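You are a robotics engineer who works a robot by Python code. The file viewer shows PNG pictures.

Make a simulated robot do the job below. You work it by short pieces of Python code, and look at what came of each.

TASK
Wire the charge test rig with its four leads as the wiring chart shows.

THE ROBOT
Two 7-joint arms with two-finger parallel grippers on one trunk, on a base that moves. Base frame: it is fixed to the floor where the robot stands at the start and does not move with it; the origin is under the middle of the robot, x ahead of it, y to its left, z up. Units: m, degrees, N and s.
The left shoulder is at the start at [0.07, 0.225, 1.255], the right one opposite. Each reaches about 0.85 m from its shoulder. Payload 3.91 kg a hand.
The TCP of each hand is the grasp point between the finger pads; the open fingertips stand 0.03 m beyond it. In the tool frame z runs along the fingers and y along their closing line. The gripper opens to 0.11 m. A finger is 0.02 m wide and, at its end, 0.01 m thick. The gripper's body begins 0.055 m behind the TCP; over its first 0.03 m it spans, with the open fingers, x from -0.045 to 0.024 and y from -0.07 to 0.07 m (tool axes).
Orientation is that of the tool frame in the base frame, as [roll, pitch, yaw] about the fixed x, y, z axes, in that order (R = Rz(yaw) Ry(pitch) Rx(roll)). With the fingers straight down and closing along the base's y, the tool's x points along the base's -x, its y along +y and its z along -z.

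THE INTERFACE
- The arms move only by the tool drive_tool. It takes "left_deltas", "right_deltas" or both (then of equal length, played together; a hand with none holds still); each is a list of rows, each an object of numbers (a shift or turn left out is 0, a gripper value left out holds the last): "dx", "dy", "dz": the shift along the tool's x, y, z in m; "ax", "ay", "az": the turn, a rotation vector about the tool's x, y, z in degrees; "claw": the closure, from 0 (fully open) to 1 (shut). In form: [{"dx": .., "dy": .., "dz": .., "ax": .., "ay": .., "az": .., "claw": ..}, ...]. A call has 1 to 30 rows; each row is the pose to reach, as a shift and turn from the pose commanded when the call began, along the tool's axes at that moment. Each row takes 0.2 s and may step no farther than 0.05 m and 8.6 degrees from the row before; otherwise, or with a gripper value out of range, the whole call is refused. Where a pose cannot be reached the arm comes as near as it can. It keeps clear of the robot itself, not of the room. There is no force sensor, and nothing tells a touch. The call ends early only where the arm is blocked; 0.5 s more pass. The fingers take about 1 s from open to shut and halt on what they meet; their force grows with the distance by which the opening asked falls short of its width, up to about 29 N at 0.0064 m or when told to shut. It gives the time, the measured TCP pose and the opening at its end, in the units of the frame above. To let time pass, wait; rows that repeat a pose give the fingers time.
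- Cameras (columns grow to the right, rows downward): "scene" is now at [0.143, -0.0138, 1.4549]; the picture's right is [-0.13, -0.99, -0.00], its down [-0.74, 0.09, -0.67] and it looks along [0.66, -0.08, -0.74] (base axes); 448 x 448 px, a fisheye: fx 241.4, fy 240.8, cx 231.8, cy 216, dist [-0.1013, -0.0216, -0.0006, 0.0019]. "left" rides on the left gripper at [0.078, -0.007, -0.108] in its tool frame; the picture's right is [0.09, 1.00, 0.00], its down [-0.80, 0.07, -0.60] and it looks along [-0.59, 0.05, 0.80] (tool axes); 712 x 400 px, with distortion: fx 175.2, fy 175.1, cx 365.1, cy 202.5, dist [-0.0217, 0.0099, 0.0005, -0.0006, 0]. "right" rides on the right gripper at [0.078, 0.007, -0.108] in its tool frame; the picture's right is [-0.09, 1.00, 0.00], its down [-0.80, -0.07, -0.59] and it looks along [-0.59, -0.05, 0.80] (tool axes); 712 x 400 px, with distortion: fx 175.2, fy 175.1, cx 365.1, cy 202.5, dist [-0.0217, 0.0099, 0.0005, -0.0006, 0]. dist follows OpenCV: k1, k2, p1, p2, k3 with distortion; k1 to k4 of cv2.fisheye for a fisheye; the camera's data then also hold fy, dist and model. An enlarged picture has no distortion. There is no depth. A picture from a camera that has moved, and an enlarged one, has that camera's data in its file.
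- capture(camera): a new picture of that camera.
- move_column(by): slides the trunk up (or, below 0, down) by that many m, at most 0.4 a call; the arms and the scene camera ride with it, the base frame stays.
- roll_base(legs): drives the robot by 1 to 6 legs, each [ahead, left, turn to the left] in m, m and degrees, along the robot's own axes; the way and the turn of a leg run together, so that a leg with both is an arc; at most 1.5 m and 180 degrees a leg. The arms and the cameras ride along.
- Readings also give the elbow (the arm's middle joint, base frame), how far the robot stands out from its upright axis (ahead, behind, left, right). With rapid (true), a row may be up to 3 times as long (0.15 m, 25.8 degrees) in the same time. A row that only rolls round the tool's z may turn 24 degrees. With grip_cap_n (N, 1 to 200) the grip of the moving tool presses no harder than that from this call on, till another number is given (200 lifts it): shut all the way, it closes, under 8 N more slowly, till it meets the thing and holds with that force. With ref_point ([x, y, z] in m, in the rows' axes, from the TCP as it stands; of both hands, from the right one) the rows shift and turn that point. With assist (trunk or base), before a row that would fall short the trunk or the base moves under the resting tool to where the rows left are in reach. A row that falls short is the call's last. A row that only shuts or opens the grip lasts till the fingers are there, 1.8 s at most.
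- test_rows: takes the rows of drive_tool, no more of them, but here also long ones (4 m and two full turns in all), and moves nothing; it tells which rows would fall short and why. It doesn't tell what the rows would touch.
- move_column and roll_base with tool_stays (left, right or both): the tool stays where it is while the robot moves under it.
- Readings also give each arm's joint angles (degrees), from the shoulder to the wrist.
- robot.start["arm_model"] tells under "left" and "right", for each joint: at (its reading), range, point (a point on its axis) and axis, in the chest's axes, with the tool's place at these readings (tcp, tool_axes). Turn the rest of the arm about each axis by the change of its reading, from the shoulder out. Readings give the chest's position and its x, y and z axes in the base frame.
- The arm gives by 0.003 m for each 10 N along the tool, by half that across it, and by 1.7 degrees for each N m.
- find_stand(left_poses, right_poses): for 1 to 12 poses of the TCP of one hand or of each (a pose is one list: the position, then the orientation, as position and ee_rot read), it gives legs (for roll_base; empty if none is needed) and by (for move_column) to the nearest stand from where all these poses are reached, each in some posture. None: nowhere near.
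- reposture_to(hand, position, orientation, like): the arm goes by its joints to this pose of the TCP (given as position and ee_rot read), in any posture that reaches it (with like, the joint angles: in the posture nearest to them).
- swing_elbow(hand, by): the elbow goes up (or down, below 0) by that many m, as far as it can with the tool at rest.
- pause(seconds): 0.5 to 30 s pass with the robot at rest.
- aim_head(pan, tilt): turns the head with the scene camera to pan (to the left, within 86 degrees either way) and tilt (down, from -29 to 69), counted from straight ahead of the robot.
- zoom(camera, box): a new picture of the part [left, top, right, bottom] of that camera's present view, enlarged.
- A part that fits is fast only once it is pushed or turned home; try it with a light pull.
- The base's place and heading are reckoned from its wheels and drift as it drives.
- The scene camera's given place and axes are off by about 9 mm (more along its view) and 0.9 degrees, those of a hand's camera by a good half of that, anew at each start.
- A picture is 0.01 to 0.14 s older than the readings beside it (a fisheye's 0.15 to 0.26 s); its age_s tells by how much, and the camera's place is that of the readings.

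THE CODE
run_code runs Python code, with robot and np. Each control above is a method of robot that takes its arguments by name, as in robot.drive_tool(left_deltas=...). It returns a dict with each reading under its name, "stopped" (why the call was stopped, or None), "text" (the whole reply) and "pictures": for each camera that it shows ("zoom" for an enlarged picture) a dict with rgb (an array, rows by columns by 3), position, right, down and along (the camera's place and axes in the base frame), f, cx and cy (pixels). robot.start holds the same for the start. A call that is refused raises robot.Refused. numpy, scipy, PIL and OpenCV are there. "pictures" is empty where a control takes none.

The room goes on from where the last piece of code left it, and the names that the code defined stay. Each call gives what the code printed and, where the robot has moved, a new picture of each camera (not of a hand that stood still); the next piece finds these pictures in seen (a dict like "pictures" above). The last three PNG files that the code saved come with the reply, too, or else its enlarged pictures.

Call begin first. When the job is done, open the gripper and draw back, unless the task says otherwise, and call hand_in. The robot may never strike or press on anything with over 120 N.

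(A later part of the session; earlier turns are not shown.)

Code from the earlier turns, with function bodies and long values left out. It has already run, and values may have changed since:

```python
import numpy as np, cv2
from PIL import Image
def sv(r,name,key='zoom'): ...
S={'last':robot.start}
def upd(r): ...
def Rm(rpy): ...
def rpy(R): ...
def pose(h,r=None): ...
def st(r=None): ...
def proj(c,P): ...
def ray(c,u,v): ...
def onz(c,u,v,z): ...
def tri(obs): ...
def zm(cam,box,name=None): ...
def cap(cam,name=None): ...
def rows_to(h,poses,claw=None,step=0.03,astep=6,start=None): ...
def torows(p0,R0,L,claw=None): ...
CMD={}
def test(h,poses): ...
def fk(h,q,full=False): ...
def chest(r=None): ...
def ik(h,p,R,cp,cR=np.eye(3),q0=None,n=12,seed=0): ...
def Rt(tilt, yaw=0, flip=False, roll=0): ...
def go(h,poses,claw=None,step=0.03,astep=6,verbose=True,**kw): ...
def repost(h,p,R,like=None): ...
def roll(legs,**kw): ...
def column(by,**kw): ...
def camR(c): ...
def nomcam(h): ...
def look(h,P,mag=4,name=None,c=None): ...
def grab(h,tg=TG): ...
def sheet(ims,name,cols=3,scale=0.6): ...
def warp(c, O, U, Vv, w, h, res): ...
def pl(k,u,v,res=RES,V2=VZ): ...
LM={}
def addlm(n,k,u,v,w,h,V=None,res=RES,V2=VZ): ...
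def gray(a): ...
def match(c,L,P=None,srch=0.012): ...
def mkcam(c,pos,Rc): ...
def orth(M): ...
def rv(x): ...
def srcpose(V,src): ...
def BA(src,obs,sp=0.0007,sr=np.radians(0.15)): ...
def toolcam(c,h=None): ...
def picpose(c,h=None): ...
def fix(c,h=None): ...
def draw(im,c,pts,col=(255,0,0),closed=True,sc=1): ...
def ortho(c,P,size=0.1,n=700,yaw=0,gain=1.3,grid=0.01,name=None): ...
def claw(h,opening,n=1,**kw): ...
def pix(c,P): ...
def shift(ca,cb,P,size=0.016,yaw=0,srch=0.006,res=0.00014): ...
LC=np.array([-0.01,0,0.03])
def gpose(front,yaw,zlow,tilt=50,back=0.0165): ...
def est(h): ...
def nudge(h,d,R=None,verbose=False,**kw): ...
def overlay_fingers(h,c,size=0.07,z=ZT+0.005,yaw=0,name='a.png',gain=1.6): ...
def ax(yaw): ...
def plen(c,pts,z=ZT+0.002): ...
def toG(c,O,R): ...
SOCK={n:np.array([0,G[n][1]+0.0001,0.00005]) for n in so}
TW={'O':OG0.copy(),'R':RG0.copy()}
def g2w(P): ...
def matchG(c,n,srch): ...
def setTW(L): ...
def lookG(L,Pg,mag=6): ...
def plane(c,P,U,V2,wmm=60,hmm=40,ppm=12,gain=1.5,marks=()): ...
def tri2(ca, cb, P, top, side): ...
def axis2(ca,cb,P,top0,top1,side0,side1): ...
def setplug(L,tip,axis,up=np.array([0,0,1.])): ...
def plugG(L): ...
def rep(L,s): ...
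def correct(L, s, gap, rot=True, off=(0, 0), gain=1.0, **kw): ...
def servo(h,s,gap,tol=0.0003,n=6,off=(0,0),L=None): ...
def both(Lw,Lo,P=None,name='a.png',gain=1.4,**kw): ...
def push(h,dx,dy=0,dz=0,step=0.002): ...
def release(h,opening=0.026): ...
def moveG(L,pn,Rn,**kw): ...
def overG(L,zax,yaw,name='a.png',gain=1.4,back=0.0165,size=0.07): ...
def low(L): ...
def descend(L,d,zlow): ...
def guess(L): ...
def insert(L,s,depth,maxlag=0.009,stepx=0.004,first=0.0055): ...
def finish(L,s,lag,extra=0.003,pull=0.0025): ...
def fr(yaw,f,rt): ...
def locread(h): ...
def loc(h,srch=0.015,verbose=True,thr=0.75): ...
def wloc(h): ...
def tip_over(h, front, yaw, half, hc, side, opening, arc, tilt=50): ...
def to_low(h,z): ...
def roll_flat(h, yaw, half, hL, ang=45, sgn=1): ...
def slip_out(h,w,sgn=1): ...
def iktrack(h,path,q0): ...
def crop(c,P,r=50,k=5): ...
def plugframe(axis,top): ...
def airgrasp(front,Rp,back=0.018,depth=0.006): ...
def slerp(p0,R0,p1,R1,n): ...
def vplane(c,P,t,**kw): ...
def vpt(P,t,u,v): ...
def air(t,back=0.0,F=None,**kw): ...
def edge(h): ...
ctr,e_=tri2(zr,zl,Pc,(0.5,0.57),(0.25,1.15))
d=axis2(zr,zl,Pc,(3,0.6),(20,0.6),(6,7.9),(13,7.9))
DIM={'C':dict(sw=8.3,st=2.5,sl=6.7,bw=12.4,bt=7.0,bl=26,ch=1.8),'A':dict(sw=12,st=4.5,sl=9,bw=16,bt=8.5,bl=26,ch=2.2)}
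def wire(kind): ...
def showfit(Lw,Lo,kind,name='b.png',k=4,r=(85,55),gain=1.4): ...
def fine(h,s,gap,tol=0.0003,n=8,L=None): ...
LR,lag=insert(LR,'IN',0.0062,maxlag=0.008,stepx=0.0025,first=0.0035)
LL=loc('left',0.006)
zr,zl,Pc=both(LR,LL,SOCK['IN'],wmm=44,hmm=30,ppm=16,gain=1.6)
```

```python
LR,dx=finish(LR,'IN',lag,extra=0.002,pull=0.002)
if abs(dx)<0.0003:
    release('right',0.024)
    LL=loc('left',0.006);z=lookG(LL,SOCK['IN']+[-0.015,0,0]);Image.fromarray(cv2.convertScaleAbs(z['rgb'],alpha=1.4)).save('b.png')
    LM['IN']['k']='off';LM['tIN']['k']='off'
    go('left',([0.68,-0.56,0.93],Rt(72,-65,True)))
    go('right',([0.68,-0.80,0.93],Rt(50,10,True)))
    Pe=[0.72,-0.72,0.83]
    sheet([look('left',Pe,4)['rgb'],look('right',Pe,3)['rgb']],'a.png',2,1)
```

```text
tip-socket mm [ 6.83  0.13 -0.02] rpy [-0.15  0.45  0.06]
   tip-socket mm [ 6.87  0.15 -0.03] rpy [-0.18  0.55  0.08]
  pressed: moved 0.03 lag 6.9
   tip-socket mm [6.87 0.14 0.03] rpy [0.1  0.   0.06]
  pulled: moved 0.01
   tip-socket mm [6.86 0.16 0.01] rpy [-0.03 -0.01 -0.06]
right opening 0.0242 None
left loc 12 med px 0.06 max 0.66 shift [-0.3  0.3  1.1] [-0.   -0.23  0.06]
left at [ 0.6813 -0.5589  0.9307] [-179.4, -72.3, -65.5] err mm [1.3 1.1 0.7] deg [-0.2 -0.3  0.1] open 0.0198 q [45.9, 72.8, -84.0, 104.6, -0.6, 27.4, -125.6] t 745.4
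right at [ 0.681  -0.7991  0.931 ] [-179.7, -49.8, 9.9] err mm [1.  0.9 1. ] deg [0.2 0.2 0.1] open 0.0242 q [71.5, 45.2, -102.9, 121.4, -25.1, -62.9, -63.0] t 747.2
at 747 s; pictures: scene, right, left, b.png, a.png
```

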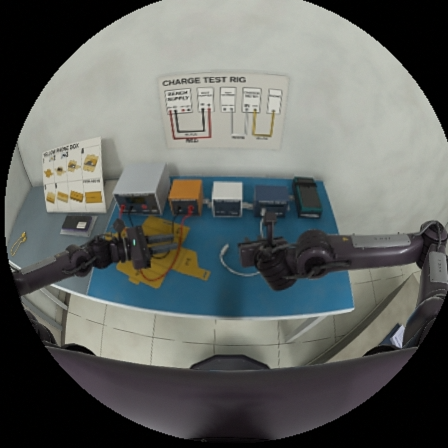

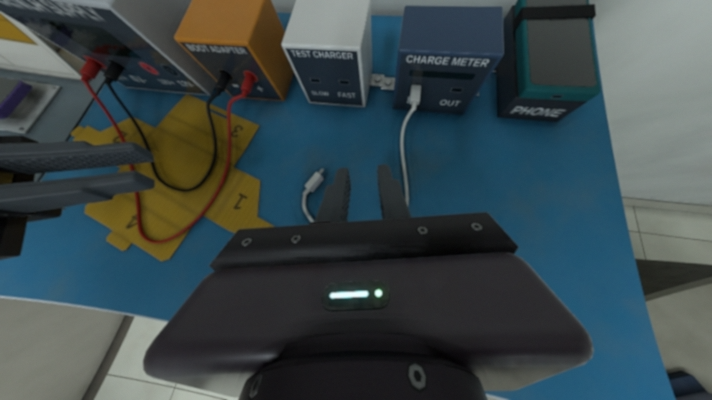

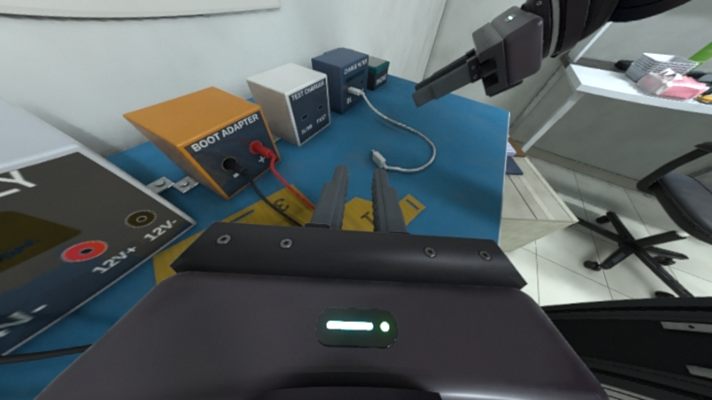

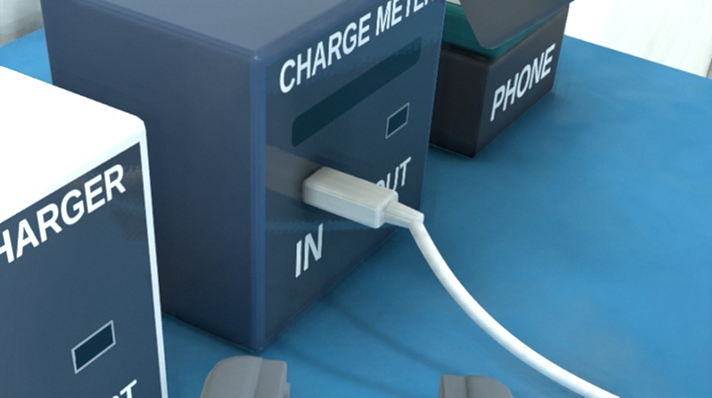

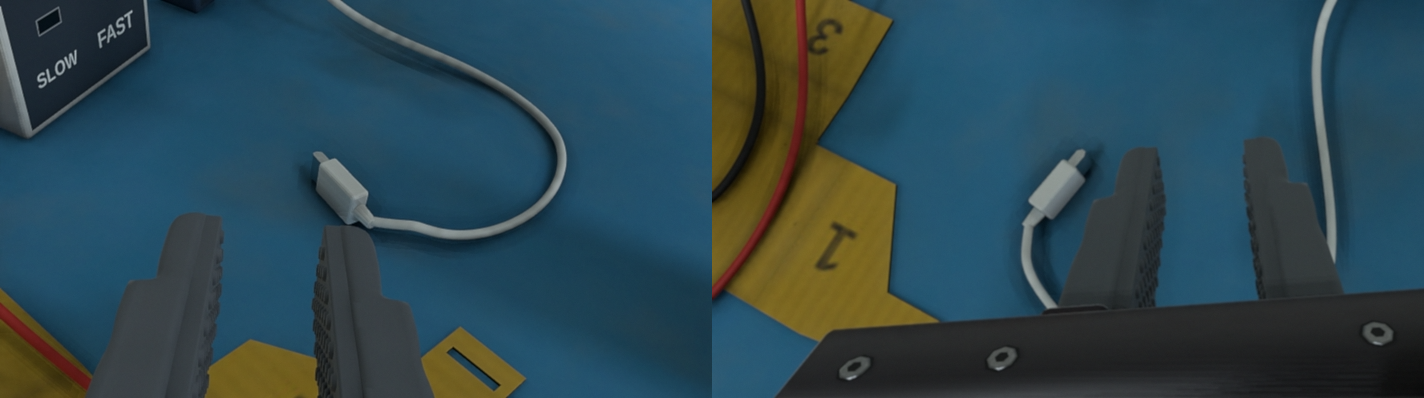

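```python
claw('right',0.05)
go('right',([0.655,-0.725,0.89],Rt(50,0,True)))
LR=loc('right',0.008);setTW(LR)
PkG=TW['R'].T@(np.array([0.70,-0.72,0.828])-TW['O']);PkG[2]=-0.040
zt=lookG(LR,PkG,2.5);im,f1=ortho(zt,PkG,0.14,yaw=0,name='a.png')
LL=loc('left',0.008);zs=lookG(LL,PkG,4);Image.fromarray(cv2.convertScaleAbs(zs['rgb'],alpha=1.4)).save('b.png')
```

```text
right opening 0.0503 None
right at [ 0.6556 -0.7231  0.8921] [-179.6, -49.6, -0.5] err mm [0.6 1.9 2.1] deg [ 0.3  0.4 -0.2] open 0.0503 q [55.9, 25.9, -94.4, 110.0, -30.7, -82.0, -55.6] t 749.1
right loc 14 med px 0.06 max 0.19 shift [-0.6 -0.   0.3] [-0.02 -0.26 -0.16]
rig at [ 0.8763 -0.3505  0.8682] yaw -2.7
left loc 14 med px 0.1 max 0.18 shift [ 0.4 -0.5 -0.5] [-0.04 -0.02  0.11]
at 749 s; pictures: scene, right, a.png, b.png
```

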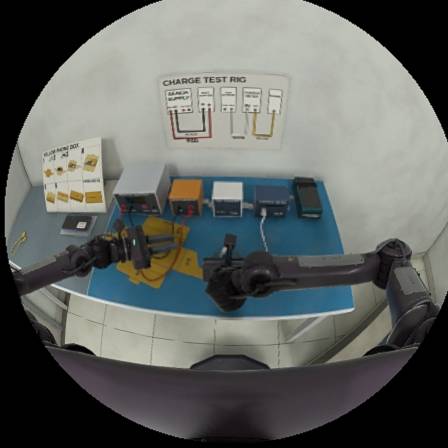

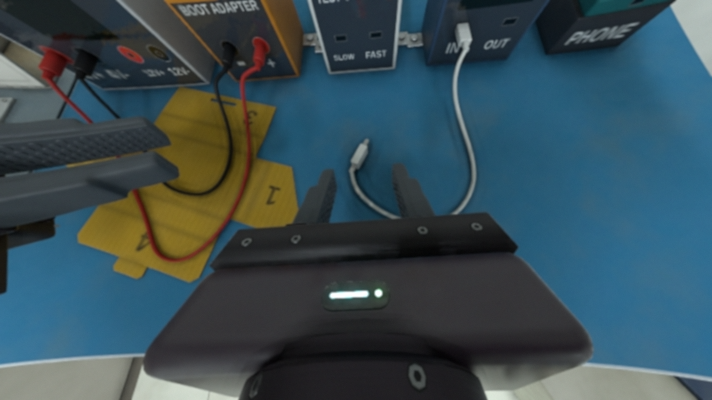

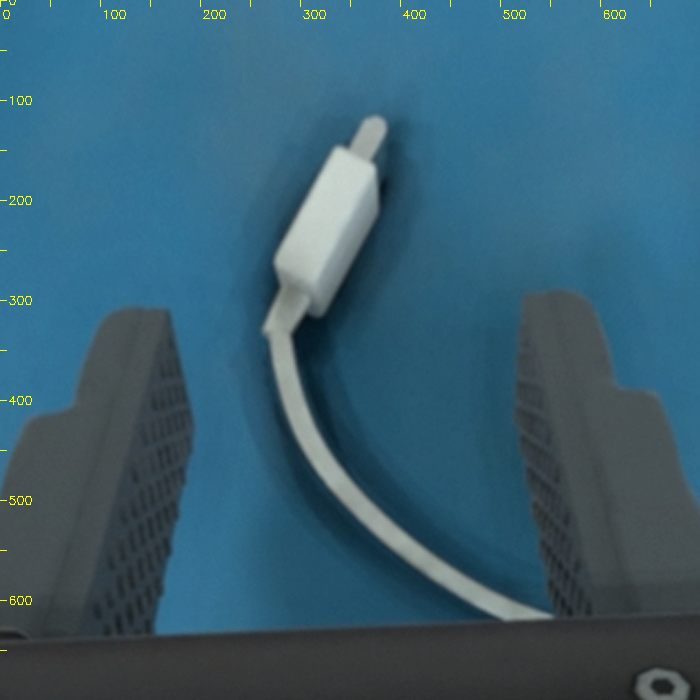

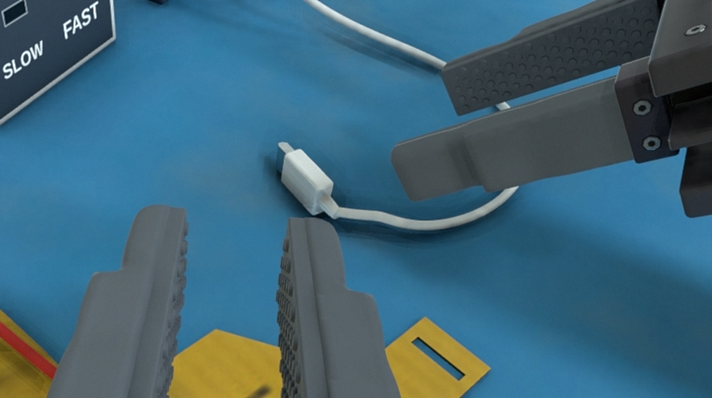

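```python
Jt,e_=tri([pix(zt,f1(275,333)),(zs,336,213)]);print('J',Jt,e_)
Nt=f1(376,140);Gc=f1(320,463);ywc=34
claw('right',0.022)
pg,Rg=gpose(Gc,ywc,-0.0442,back=0.0)
LR=moveG(LR,pg+[0,0,0.018],Rg,step=0.01,astep=4)
LR=descend(LR,(0,0),-0.0442)
claw('right',0)
p0,R0=CMD['right'];hd=-27
def Jpos(th,az,N=Nt,Lp=0.045): return np.array([N[0],N[1],-0.045])-Lp*np.cos(np.radians(th))*ax(az)+[0,0,max(Lp*np.sin(np.radians(th)),0.004)]
def toJ(J): return (p0+TW['R']@(J-Jt),R0)
go('right',[toJ(Jpos(th,hd)) for th in (25,45,65,80,90)],step=0.003)
upd(robot.pause(seconds=1))
LL=loc('left',0.008);zs=lookG(LL,Nt+[0,0,0.02],4);Image.fromarray(cv2.convertScaleAbs(zs['rgb'],alpha=1.4)).save('b.png')
look('right',g2w(Nt+[0,0,0.02]),4,'a.png');
```

```text
J [-0.15678039 -0.36292949 -0.03718651] [0.0002, 0.0002]
right opening 0.0221 None
[-0.0007  0.0001  0.0027]
[ 0.0001 -0.0003  0.0006]
right opening 0.0029 None
right at [ 0.7038 -0.7448  0.8877] [179.9, -50.4, 31.2] err mm [0.6 0.4 0.4] deg [ 0.4  0.2 -0.3] open 0.0029 q [82.3, 35.5, -122.8, 109.6, -3.3, -40.9, -79.2] t 760.9
left loc 14 med px 0.07 max 0.23 shift [ 0.4 -1.  -0.4] [-0.06 -0.03  0.11]
at 762 s; pictures: scene, right, b.png, a.png
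```

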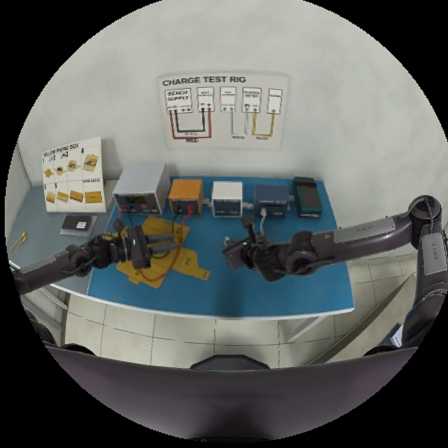

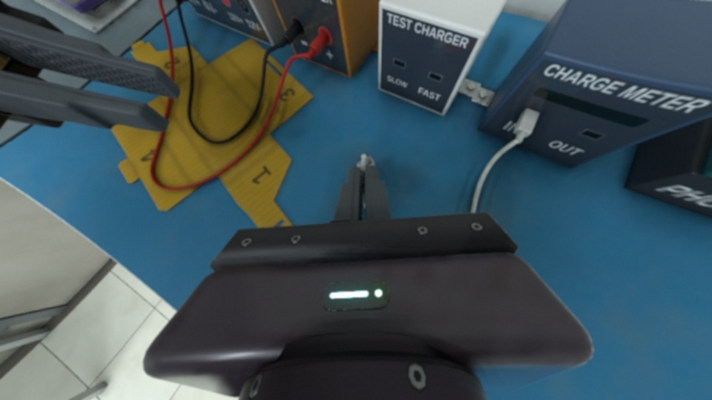

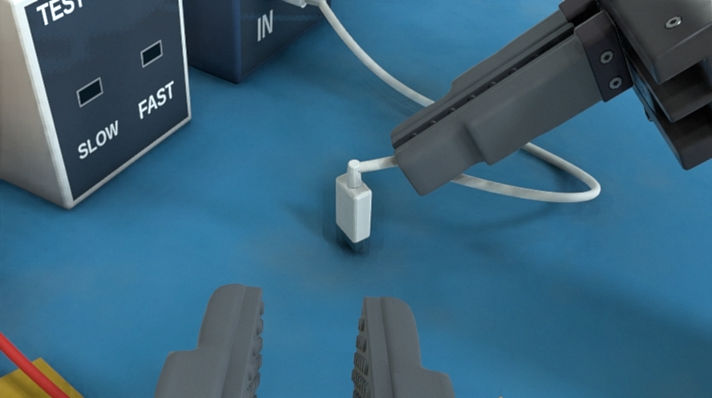

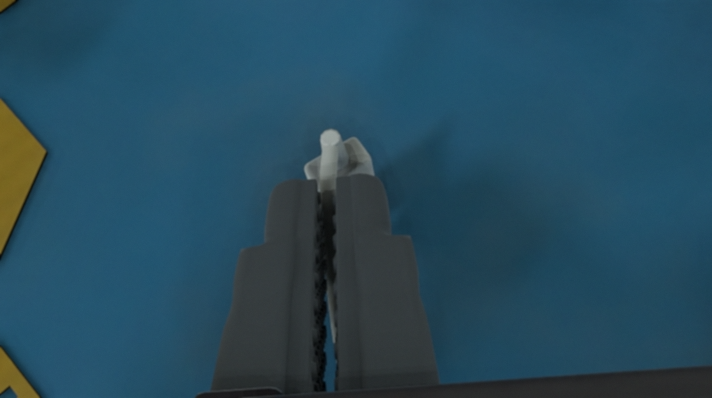

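```python
P=[toJ(Jpos(th,55)) for th in (80,65,50,35,20,12)]
P=[(np.r_[p[:2],max(p[2],p0[2]+0.0005)],R) for p,R in P]
go('right',P,step=0.003);upd(robot.pause(seconds=0.5))
a=lookG(LL,Nt+[-0.01,-0.01,0],5)['rgb']
claw('right',0.018)
nudge('right',[0,0,0.02],step=0.005)
b=lookG(LL,Nt+[-0.01,-0.01,0],5)['rgb']
sheet([cv2.convertScaleAbs(x,alpha=1.4) for x in (a,b)],'b.png',2,1)
LR=loc('right',0.008);PkG=Nt+[-0.012,-0.015,0];PkG[2]=-0.0407
im,f1=ortho(lookG(LR,PkG,3),PkG,0.10,yaw=50,name='a.png')
```

```text
right at [ 0.6755 -0.7789  0.8512] [179.9, -50.4, 31.2] err mm [-0.7  1.2 -0.4] deg [ 0.4  0.2 -0.3] open 0.0029 q [74.2, 42.2, -124.4, 110.9, 9.0, -39.6, -93.2] t 766.6
right opening 0.0178 None
right loc 8 med px 0.04 max 0.16 shift [-0.1 -2.2  0.4] [ 0.03 -0.06  0.04]
at 769 s; pictures: scene, right, b.png, a.png
```

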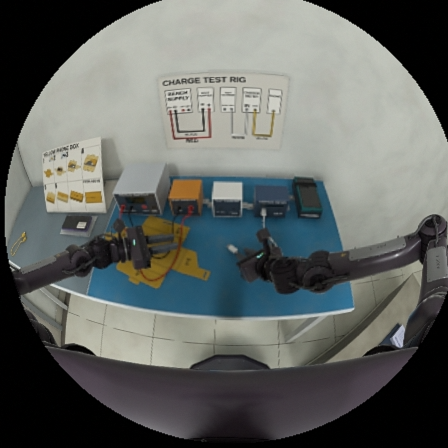

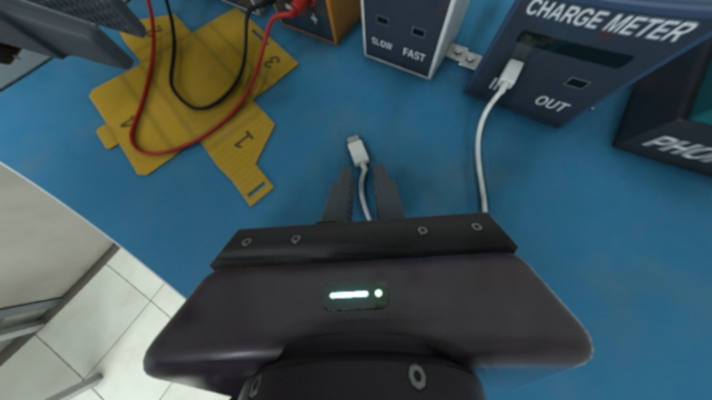

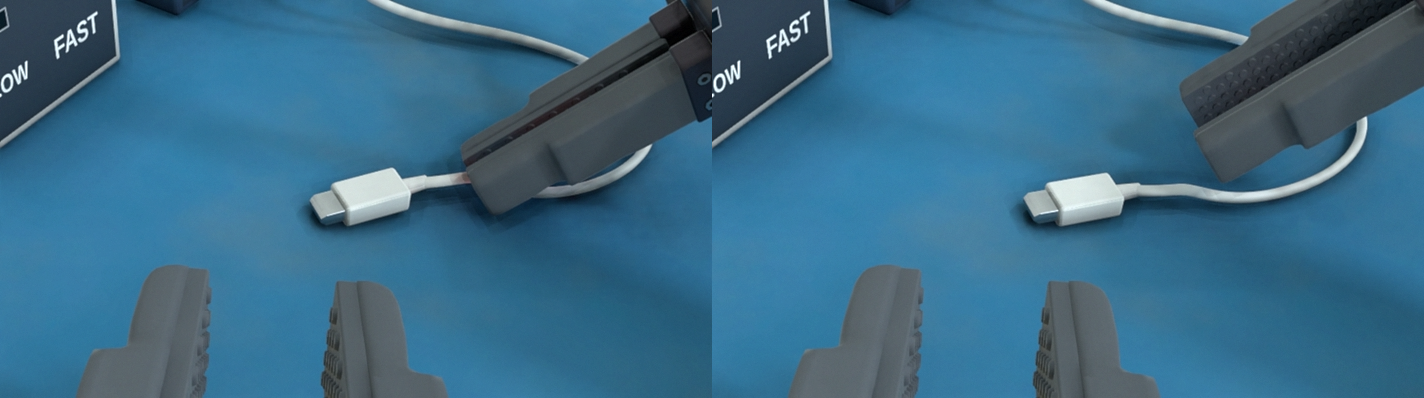

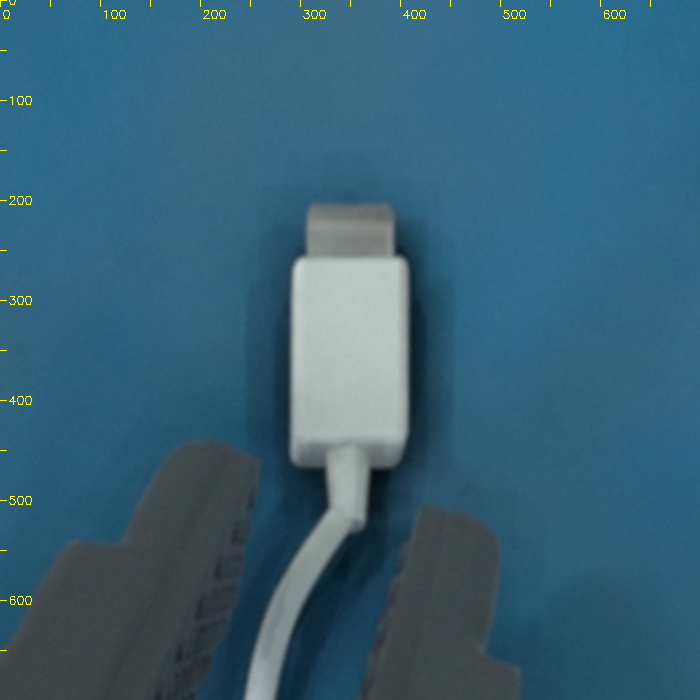

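```python
claw('right',0.034)
pg,Rg=gpose(f1(350.5,270),49.7,-0.044,back=0.0172)
LR=moveG(LR,pg+[0,0,0.014],Rg,step=0.01)
f=overG(LR,-0.0407,49.7)
```

```text
right opening 0.0335 None
low corner [-132.  -402.8  -28.9] n 8 rpy [179.9 -49.9  49.6]
at 772 s; pictures: scene, right, a.png
```

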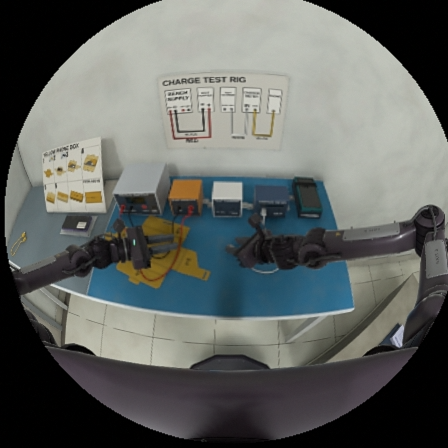

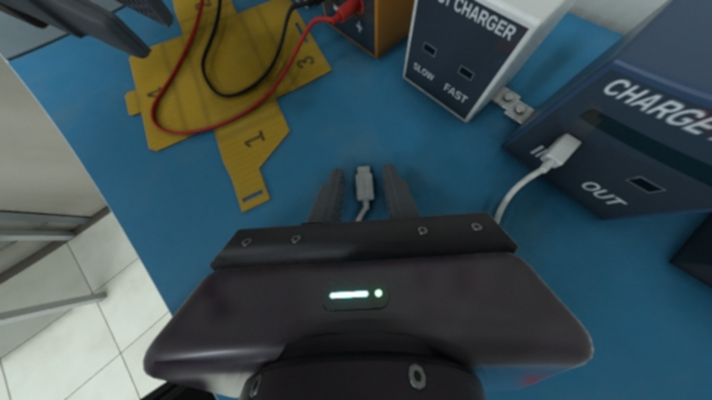

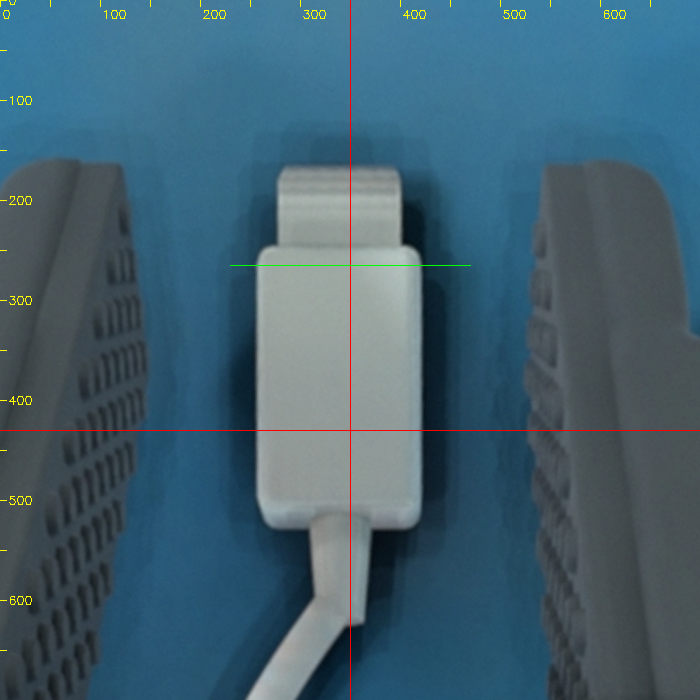

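```python
LR=descend(LR,fr(49.7,-0.0003,-0.0004),-0.044)
claw('right',0)
nudge('right',[0,0,0.03],step=0.008)
go('right',[(g2w(SOCK['FAST']+[-0.085,0,0.03]),TW['R']@Rt(50,0,True))],step=0.01,astep=4)
go('left',(g2w([-0.11,-0.228,0.062]),TW['R']@Rt(78,-62,True)))
LL=loc('left',0.008);LR=loc('right',0.008)
tipT=LC+Rt(50,0,True).T@np.array([0.0172+0.009,0,0.0033])
zr,zl,Pc=both(LR,LL,guess(LR),wmm=44,hmm=30,ppm=16,gain=1.2)
```

```text
[-0.0005  0.0006  0.0016]
[-0.0006 -0.0002 -0.    ]
right opening 0.0149 None
right at [ 0.7728 -0.7433  0.8983] [-179.8, -49.8, -3.0] err mm [0.2 0.8 0.1] deg [ 0.1  0.2 -0.1] open 0.0149 q [63.6, 23.2, -90.7, 92.9, -36.1, -67.0, -54.1] t 779.3
left at [ 0.7579 -0.5724  0.9292] [-179.2, -78.1, -65.7] err mm [ 2.3  0.6 -1. ] deg [-0.  -0.2 -0.2] open 0.0198 q [49.2, 60.0, -82.7, 87.9, 1.0, 34.6, -122.3] t 780.5
left loc 11 med px 0.08 max 0.39 shift [0.8 0.3 0.7] [0.04 0.11 0.25]
right loc 17 med px 0.07 max 0.21 shift [-0.2 -1.3 -1.7] [-0.05 -0.02  0.1 ]
at 781 s; pictures: scene, right, left, a.png
```

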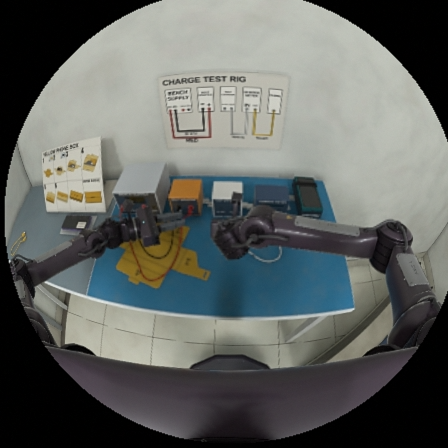

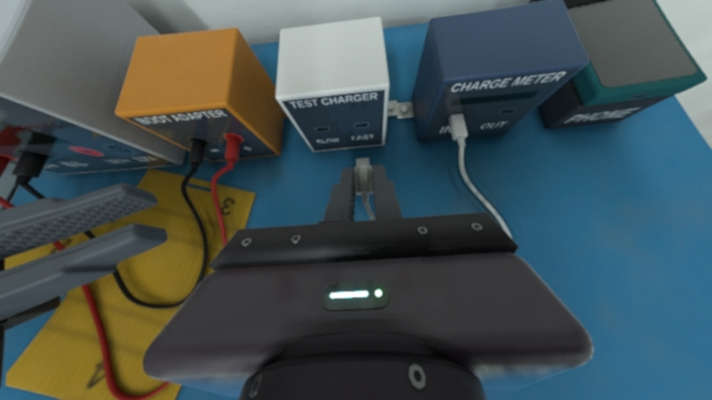

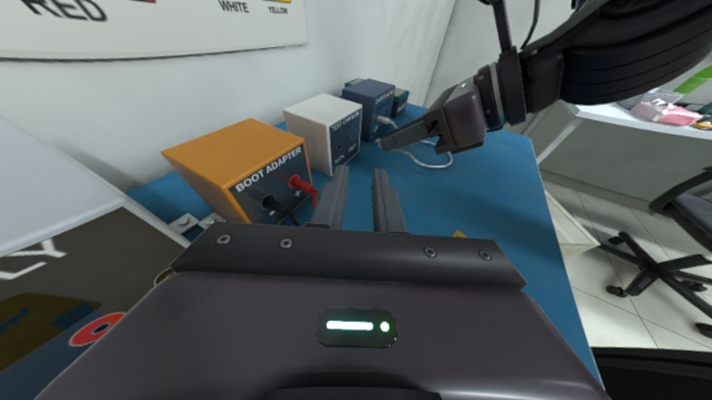

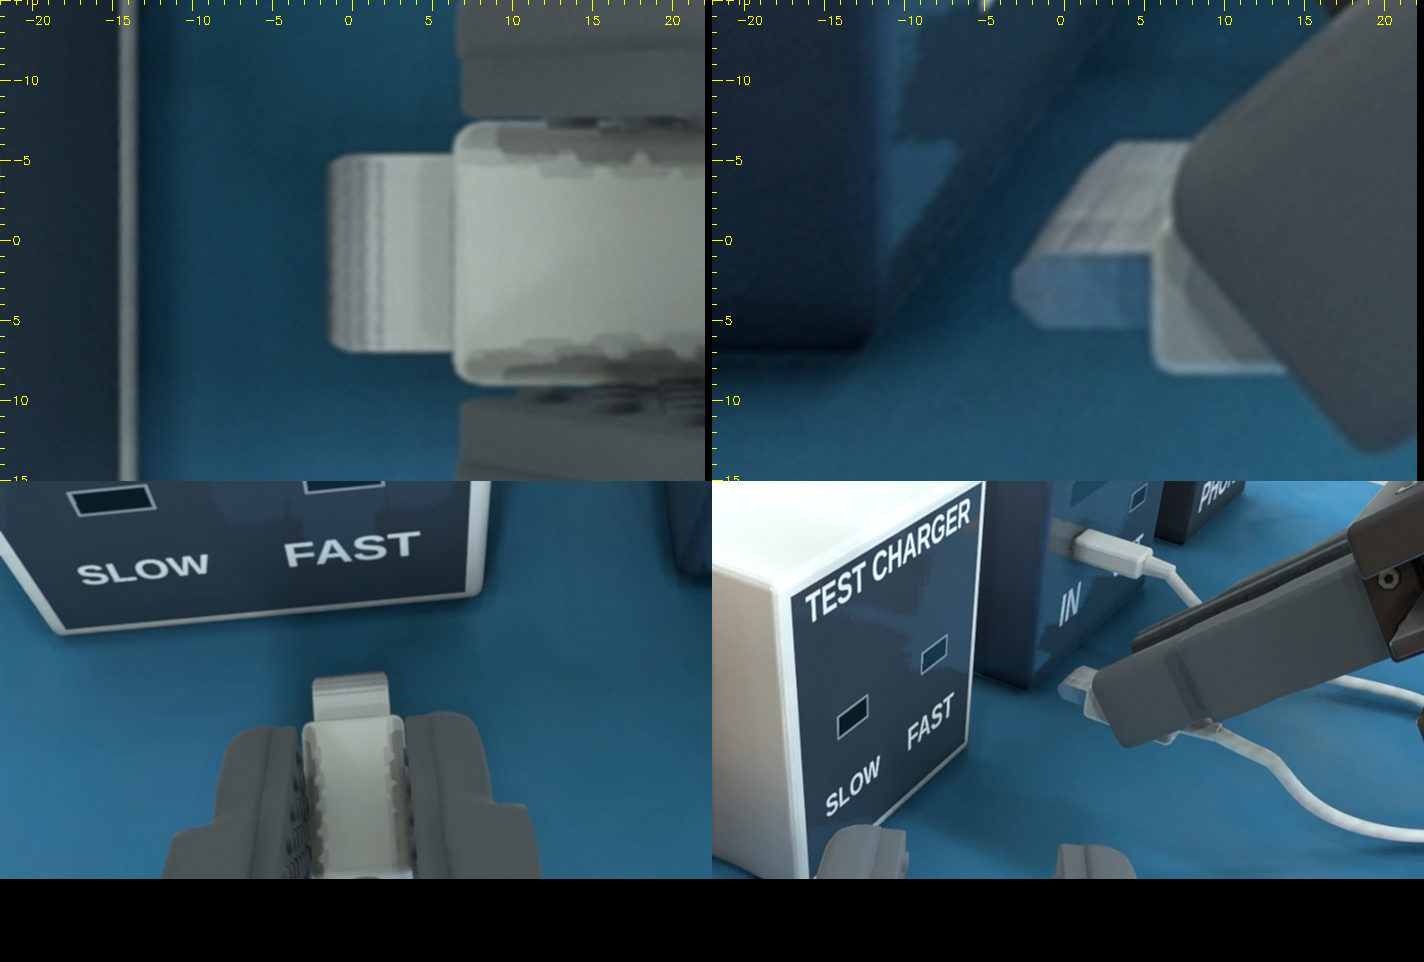

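```python
near,e_=tri2(zr,zl,Pc,(-1.2,6.8),(-3.3,3.1));print(near,e_)
d=axis2(zr,zl,Pc,(0,0.8),(20,0.8),(6,8.35),(13,8.35))
setplug(LR,near-[0,0.006,0],d)
DIM['A'].update(sl=9.0,bt=8.5,ch=1.6)
showfit(LR,LL,'A',r=(105,62),k=3)
LR=servo('right','FAST',0.010,n=1,L=LR)
LR=servo('right','FAST',0.003,n=1,L=LR)
LR=fine('right','FAST',0.002,L=LR)
LL=loc('left',0.006);zr,zl,Pc=both(LR,LL,SOCK['FAST'],wmm=44,hmm=30,ppm=16,gain=1.6)
```

```text
[-0.04284532 -0.39123512  0.00711804] [0.0001, 0.0001]
tip [-0.0428 -0.3972  0.0071] plug rpy [-0.  0.  0.] in tool [ 0.0105 -0.0007  0.0478]
   tip-socket mm [-42.85   0.82   7.07] rpy [0. 0. 0.]
   tip-socket mm [-9.65 -0.55  1.24] rpy [-0.01  0.   -0.  ]
   tip-socket mm [-9.65 -0.55  1.24] rpy [-0.01  0.   -0.  ]
   tip-socket mm [-2.66 -0.23 -0.28] rpy [-0.01  0.01 -0.  ]
   tip-socket mm [-2.66 -0.23 -0.28] rpy [-0.01  0.01 -0.  ]
left loc 10 med px 0.11 max 0.24 shift [0.4 0.5 0.9] [0.04 0.07 0.25]
at 783 s; pictures: scene, right, b.png, a.png
```

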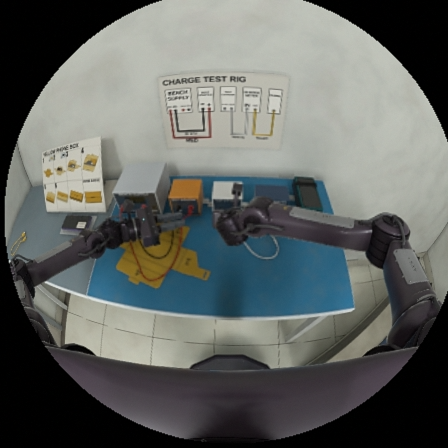

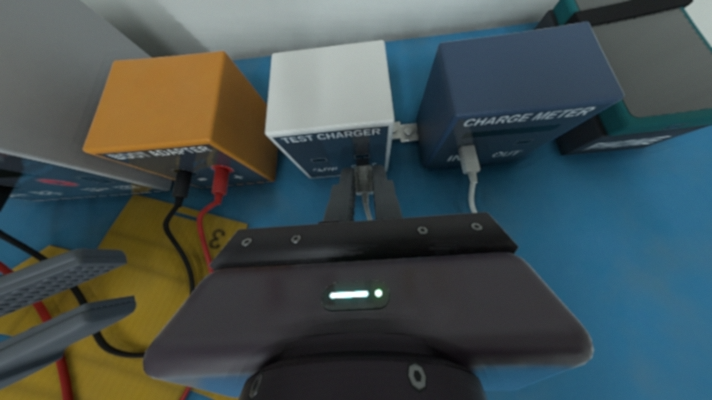

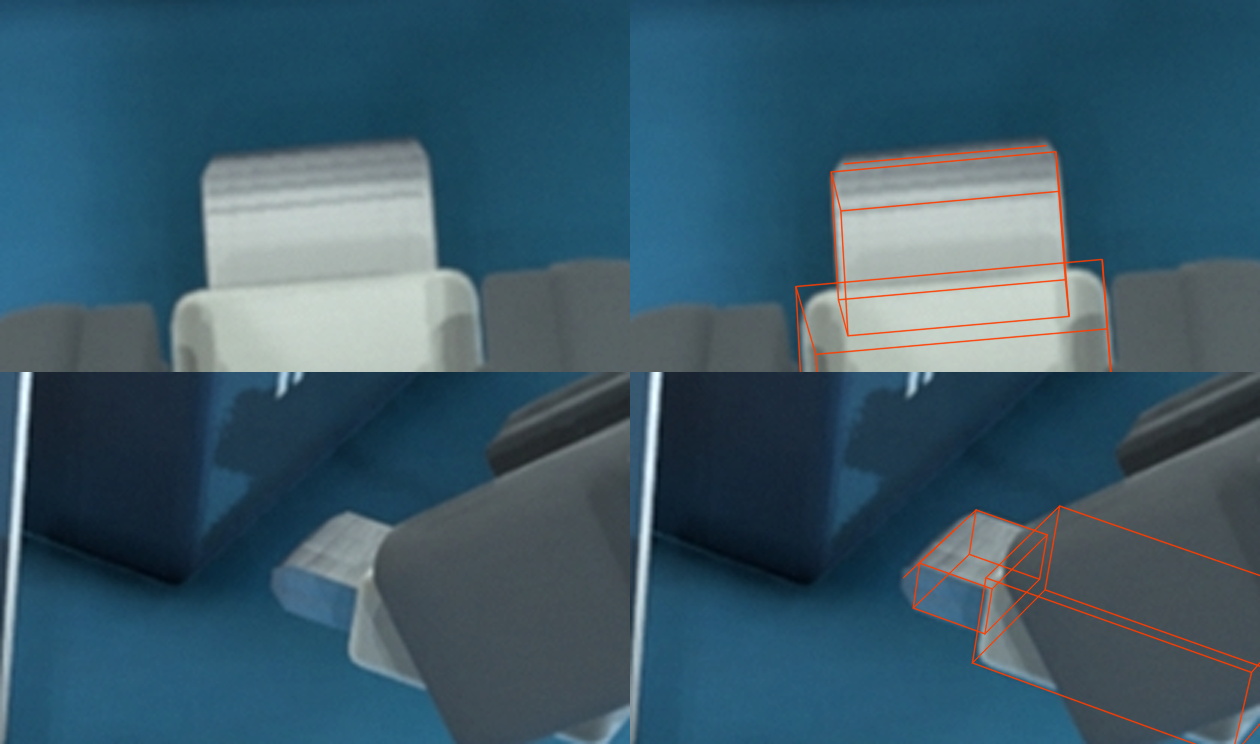

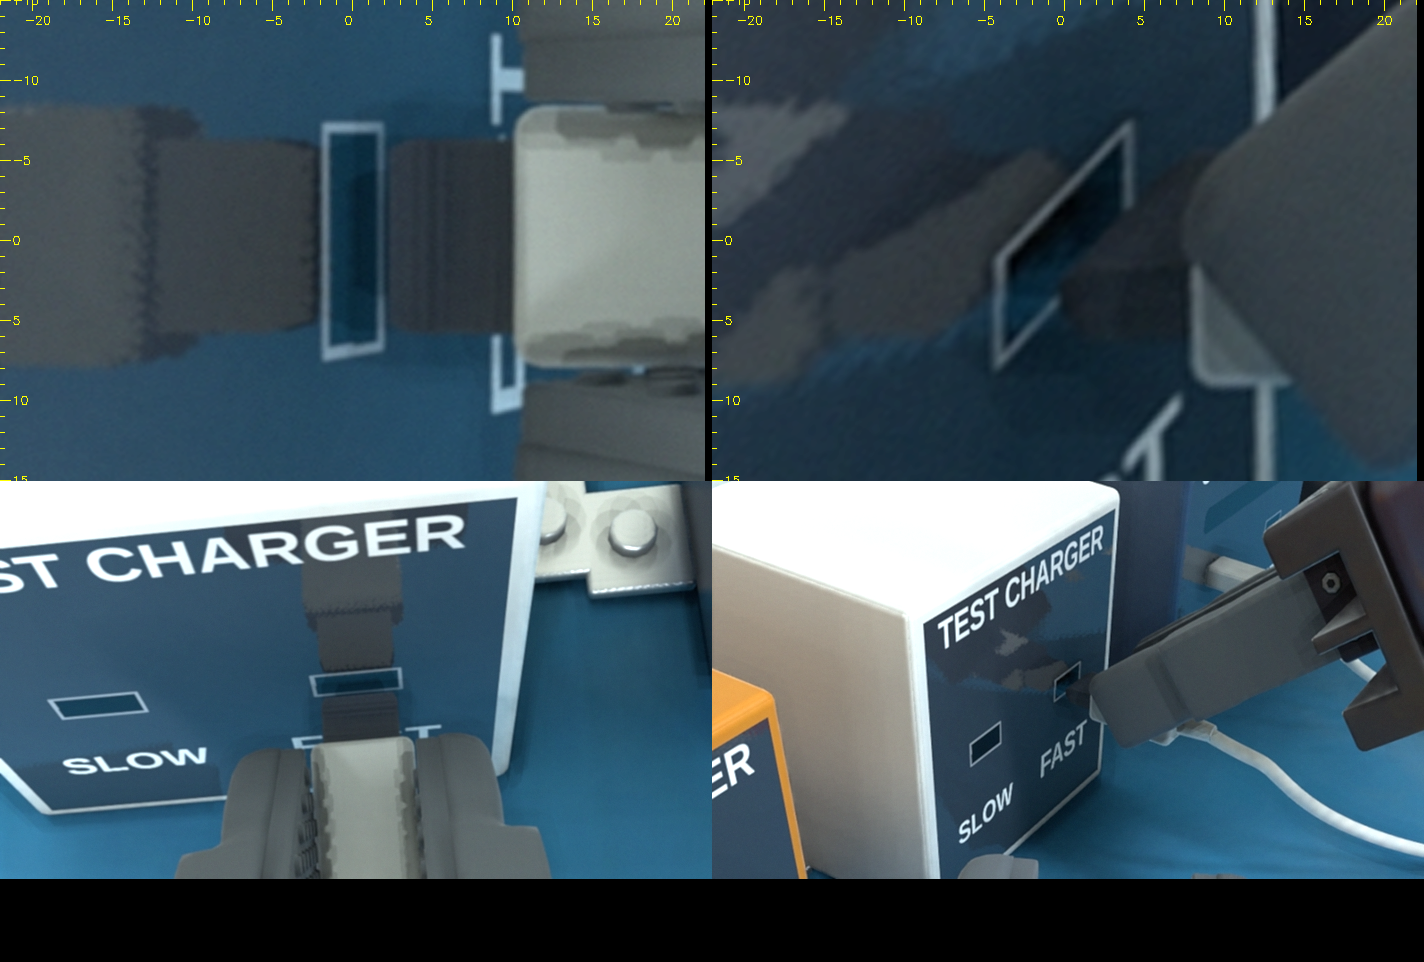

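```python
LR,lag=insert(LR,'FAST',0.0083,maxlag=0.008,stepx=0.0025,first=0.0042)
LL=loc('left',0.006);zr,zl,Pc=both(LR,LL,SOCK['FAST'],wmm=44,hmm=30,ppm=16,gain=1.6)
```

```text
tip-socket mm [-2.66 -0.23 -0.28] rpy [-0.01  0.01 -0.  ]
   tip-socket mm [ 1.32 -0.15 -0.65] rpy [-0.   -0.06 -0.01]
      lag mm 0.2 n 15
   tip-socket mm [ 2.26  0.16 -0.59] rpy [-0.09  0.15  0.03]
      lag mm 1.8 n 15
   tip-socket mm [ 3.58  0.23 -0.59] rpy [-0.13  0.27  0.09]
      lag mm 3.0 n 14
   tip-socket mm [ 4.22  0.22 -0.58] rpy [-0.09  0.54  0.25]
      lag mm 4.8 n 14
   tip-socket mm [ 7.7   0.21 -0.56] rpy [-0.12  0.54  0.26]
      lag mm 3.8 n 14
   tip-socket mm [ 9.14  0.17 -0.56] rpy [-0.14  0.59  0.27]
      lag mm 4.9 n 13
left loc 9 med px 0.1 max 0.2 shift [ 1.4 -1.2  0.4] [0.08 0.06 0.15]
at 790 s; pictures: scene, right, a.png
```

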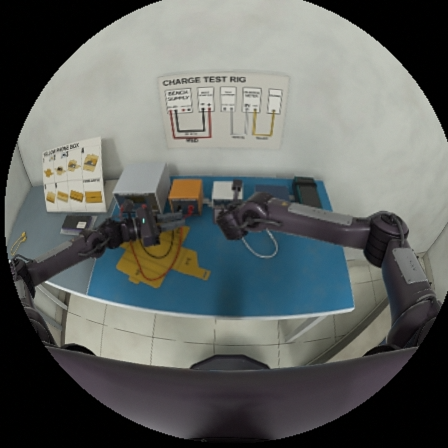

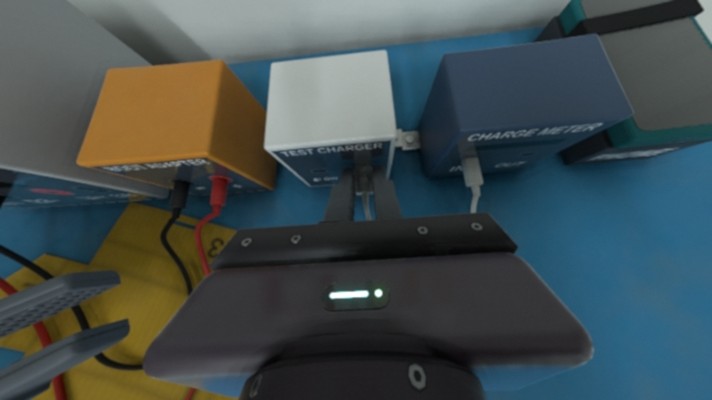

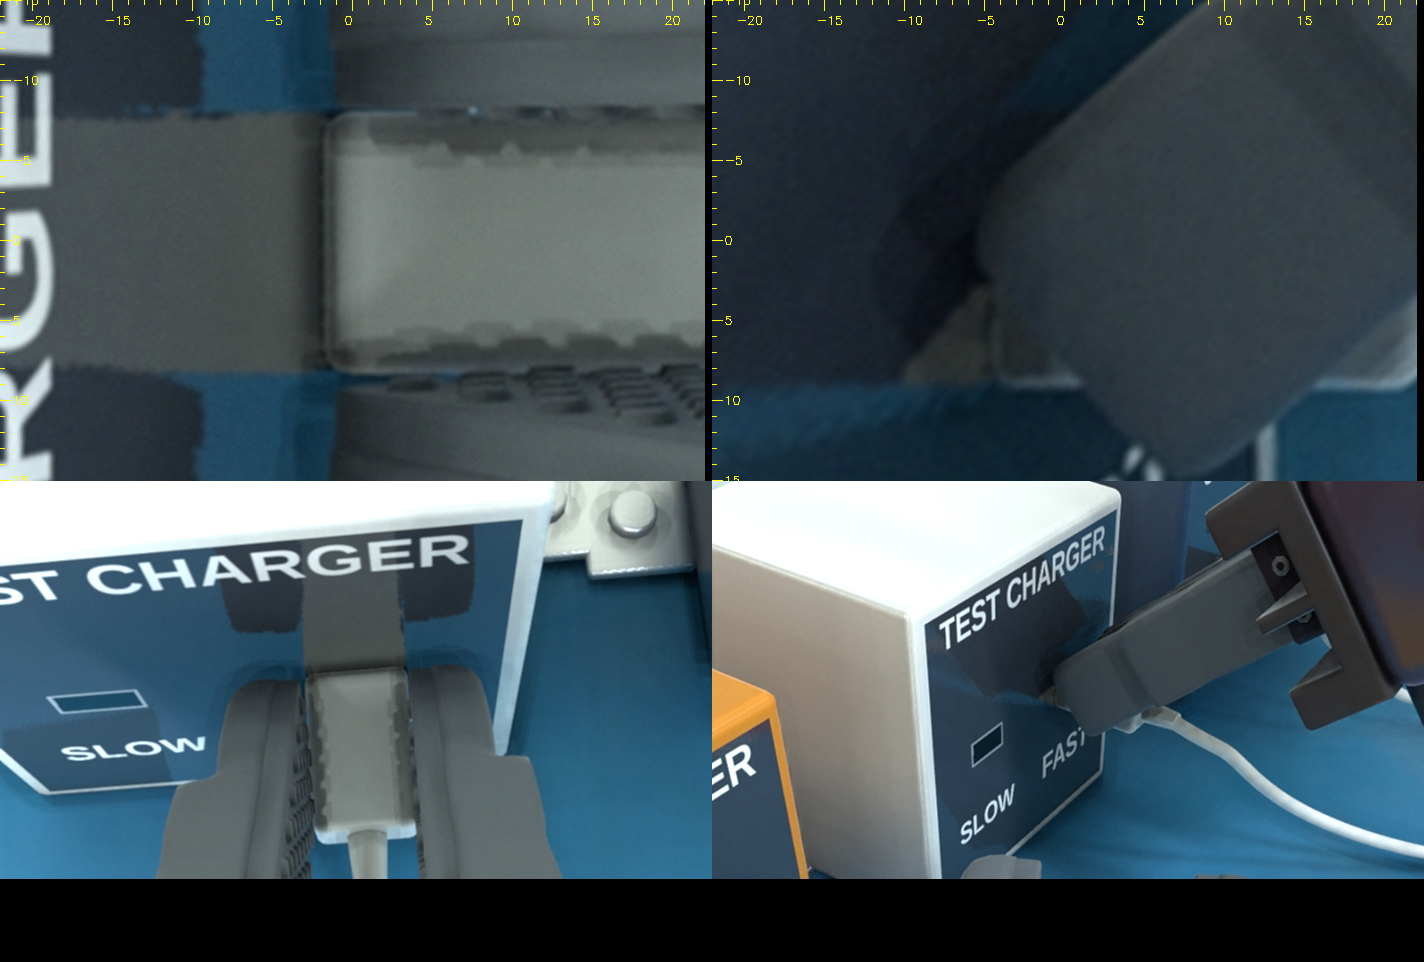

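```python
LR=push('right',0,0,-0.0012)
LR,dx=finish(LR,'FAST',lag,extra=0.002,pull=0.002)
if abs(dx)<0.0003:
    release('right',0.028)
    go('right',([0.70,-0.86,1.0],Rt(55,15,True)))
    LL=loc('left',0.006);z=lookG(LL,SOCK['FAST']+[-0.03,-0.03,0],4);Image.fromarray(cv2.convertScaleAbs(z['rgb'],alpha=1.3)).save('b.png')
    LM['FAST']['k']='off';LM['tFAST']['k']='off'
    look('scene',[0.75,-0.75,0.85],2.5,'a.png')
```

```text
tip-socket mm [ 9.17  0.17 -0.57] rpy [-0.13  0.49  0.24]
   tip-socket mm [ 9.21  0.18 -0.58] rpy [-0.2   0.5   0.19]
  pressed: moved 0.04 lag 6.9
   tip-socket mm [ 9.16  0.16 -0.49] rpy [ 0.09 -0.26 -0.02]
  pulled: moved -0.05
   tip-socket mm [ 9.14  0.14 -0.51] rpy [0.02 0.03 0.03]
right opening 0.0278 None
right at [ 0.7009 -0.8628  0.9987] [-179.5, -54.8, 14.5] err mm [ 0.9 -2.8 -1.3] deg [ 0.2  0.3 -0.1] open 0.0278 q [73.3, 64.3, -96.2, 129.9, -20.0, -50.1, -77.4] t 800.2
left loc 10 med px 0.11 max 0.2 shift [0.7 0.3 0.5] [0.08 0.11 0.13]
at 800 s; pictures: scene, right, b.png, a.png
```

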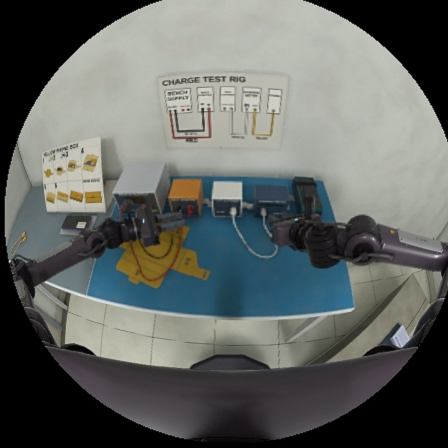

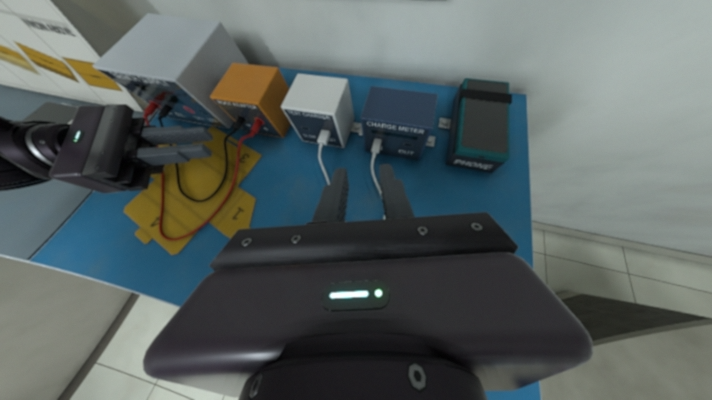

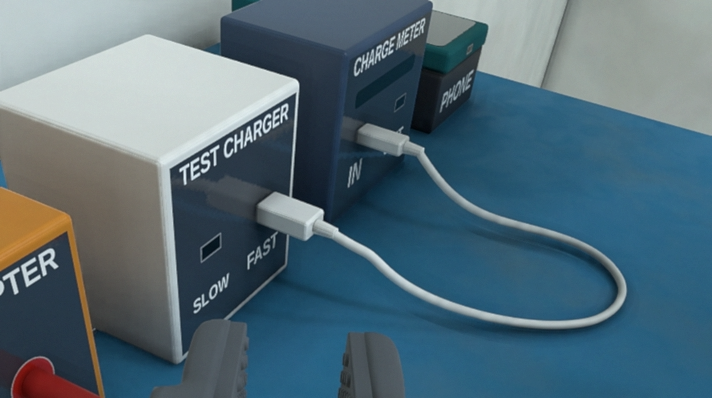

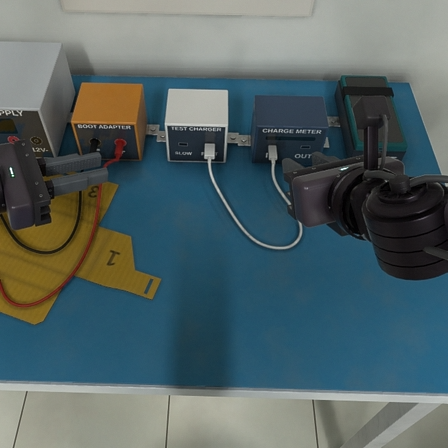

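```python
go('left',([0.70,-0.52,1.03],Rt(55,-25,True)))
go('right',([0.68,-0.90,1.05],Rt(60,15,True)))
print(S['last']['stands out'])
r=roll([[0,0.62,0.7]])
upd(robot.aim_head(pan=30,tilt=48));print(S['last']['stands out'],S['last']['left_elbow'])
claw('left',0.06)
test('left',([0.67,0.36,0.92],Rt(50,-25,True)))
zs=look('scene',[0.66,0.39,0.83],3,'a.png')
```

```text
left at [ 0.7009 -0.5202  1.0315] [180.0, -54.8, -25.3] err mm [ 0.9 -0.2  1.5] deg [ 0.1  0.2 -0.3] open 0.0198 q [56.9, 83.8, -72.3, 131.1, -23.6, -24.2, -88.6] t 802.3
right at [ 0.6809 -0.9005  1.0493] [-179.0, -59.8, 14.0] err mm [ 0.9 -0.5 -0.7] deg [ 0.4  0.3 -0.1] open 0.0278 q [75.1, 78.4, -94.2, 138.7, -16.2, -45.1, -82.2] t 803.4
[0.537, 0.265, 0.591, 0.581]
left [0.6935, 0.1081, 1.0319] [179.8, -54.8, -24.0] 0.0198 [56.9, 83.7, -72.3, 131.0, -23.6, -24.1, -88.7]
right [0.6816, -0.2707, 1.0483] [-179.1, -59.9, 15.3] 0.0278 [75.1, 78.3, -94.1, 138.7, -16.4, -45.2, -82.0]
base [0.194, -0.1089, 1.0] chest [0.1979, -0.1077, 1.2544] t 807.2 stopped None
[0.537, 0.265, 0.591, 0.581] [0.303, 0.4197, 1.2311]
left opening 0.0598 None
every row is in reach
at 810 s; pictures: scene, right, left, a.png
```

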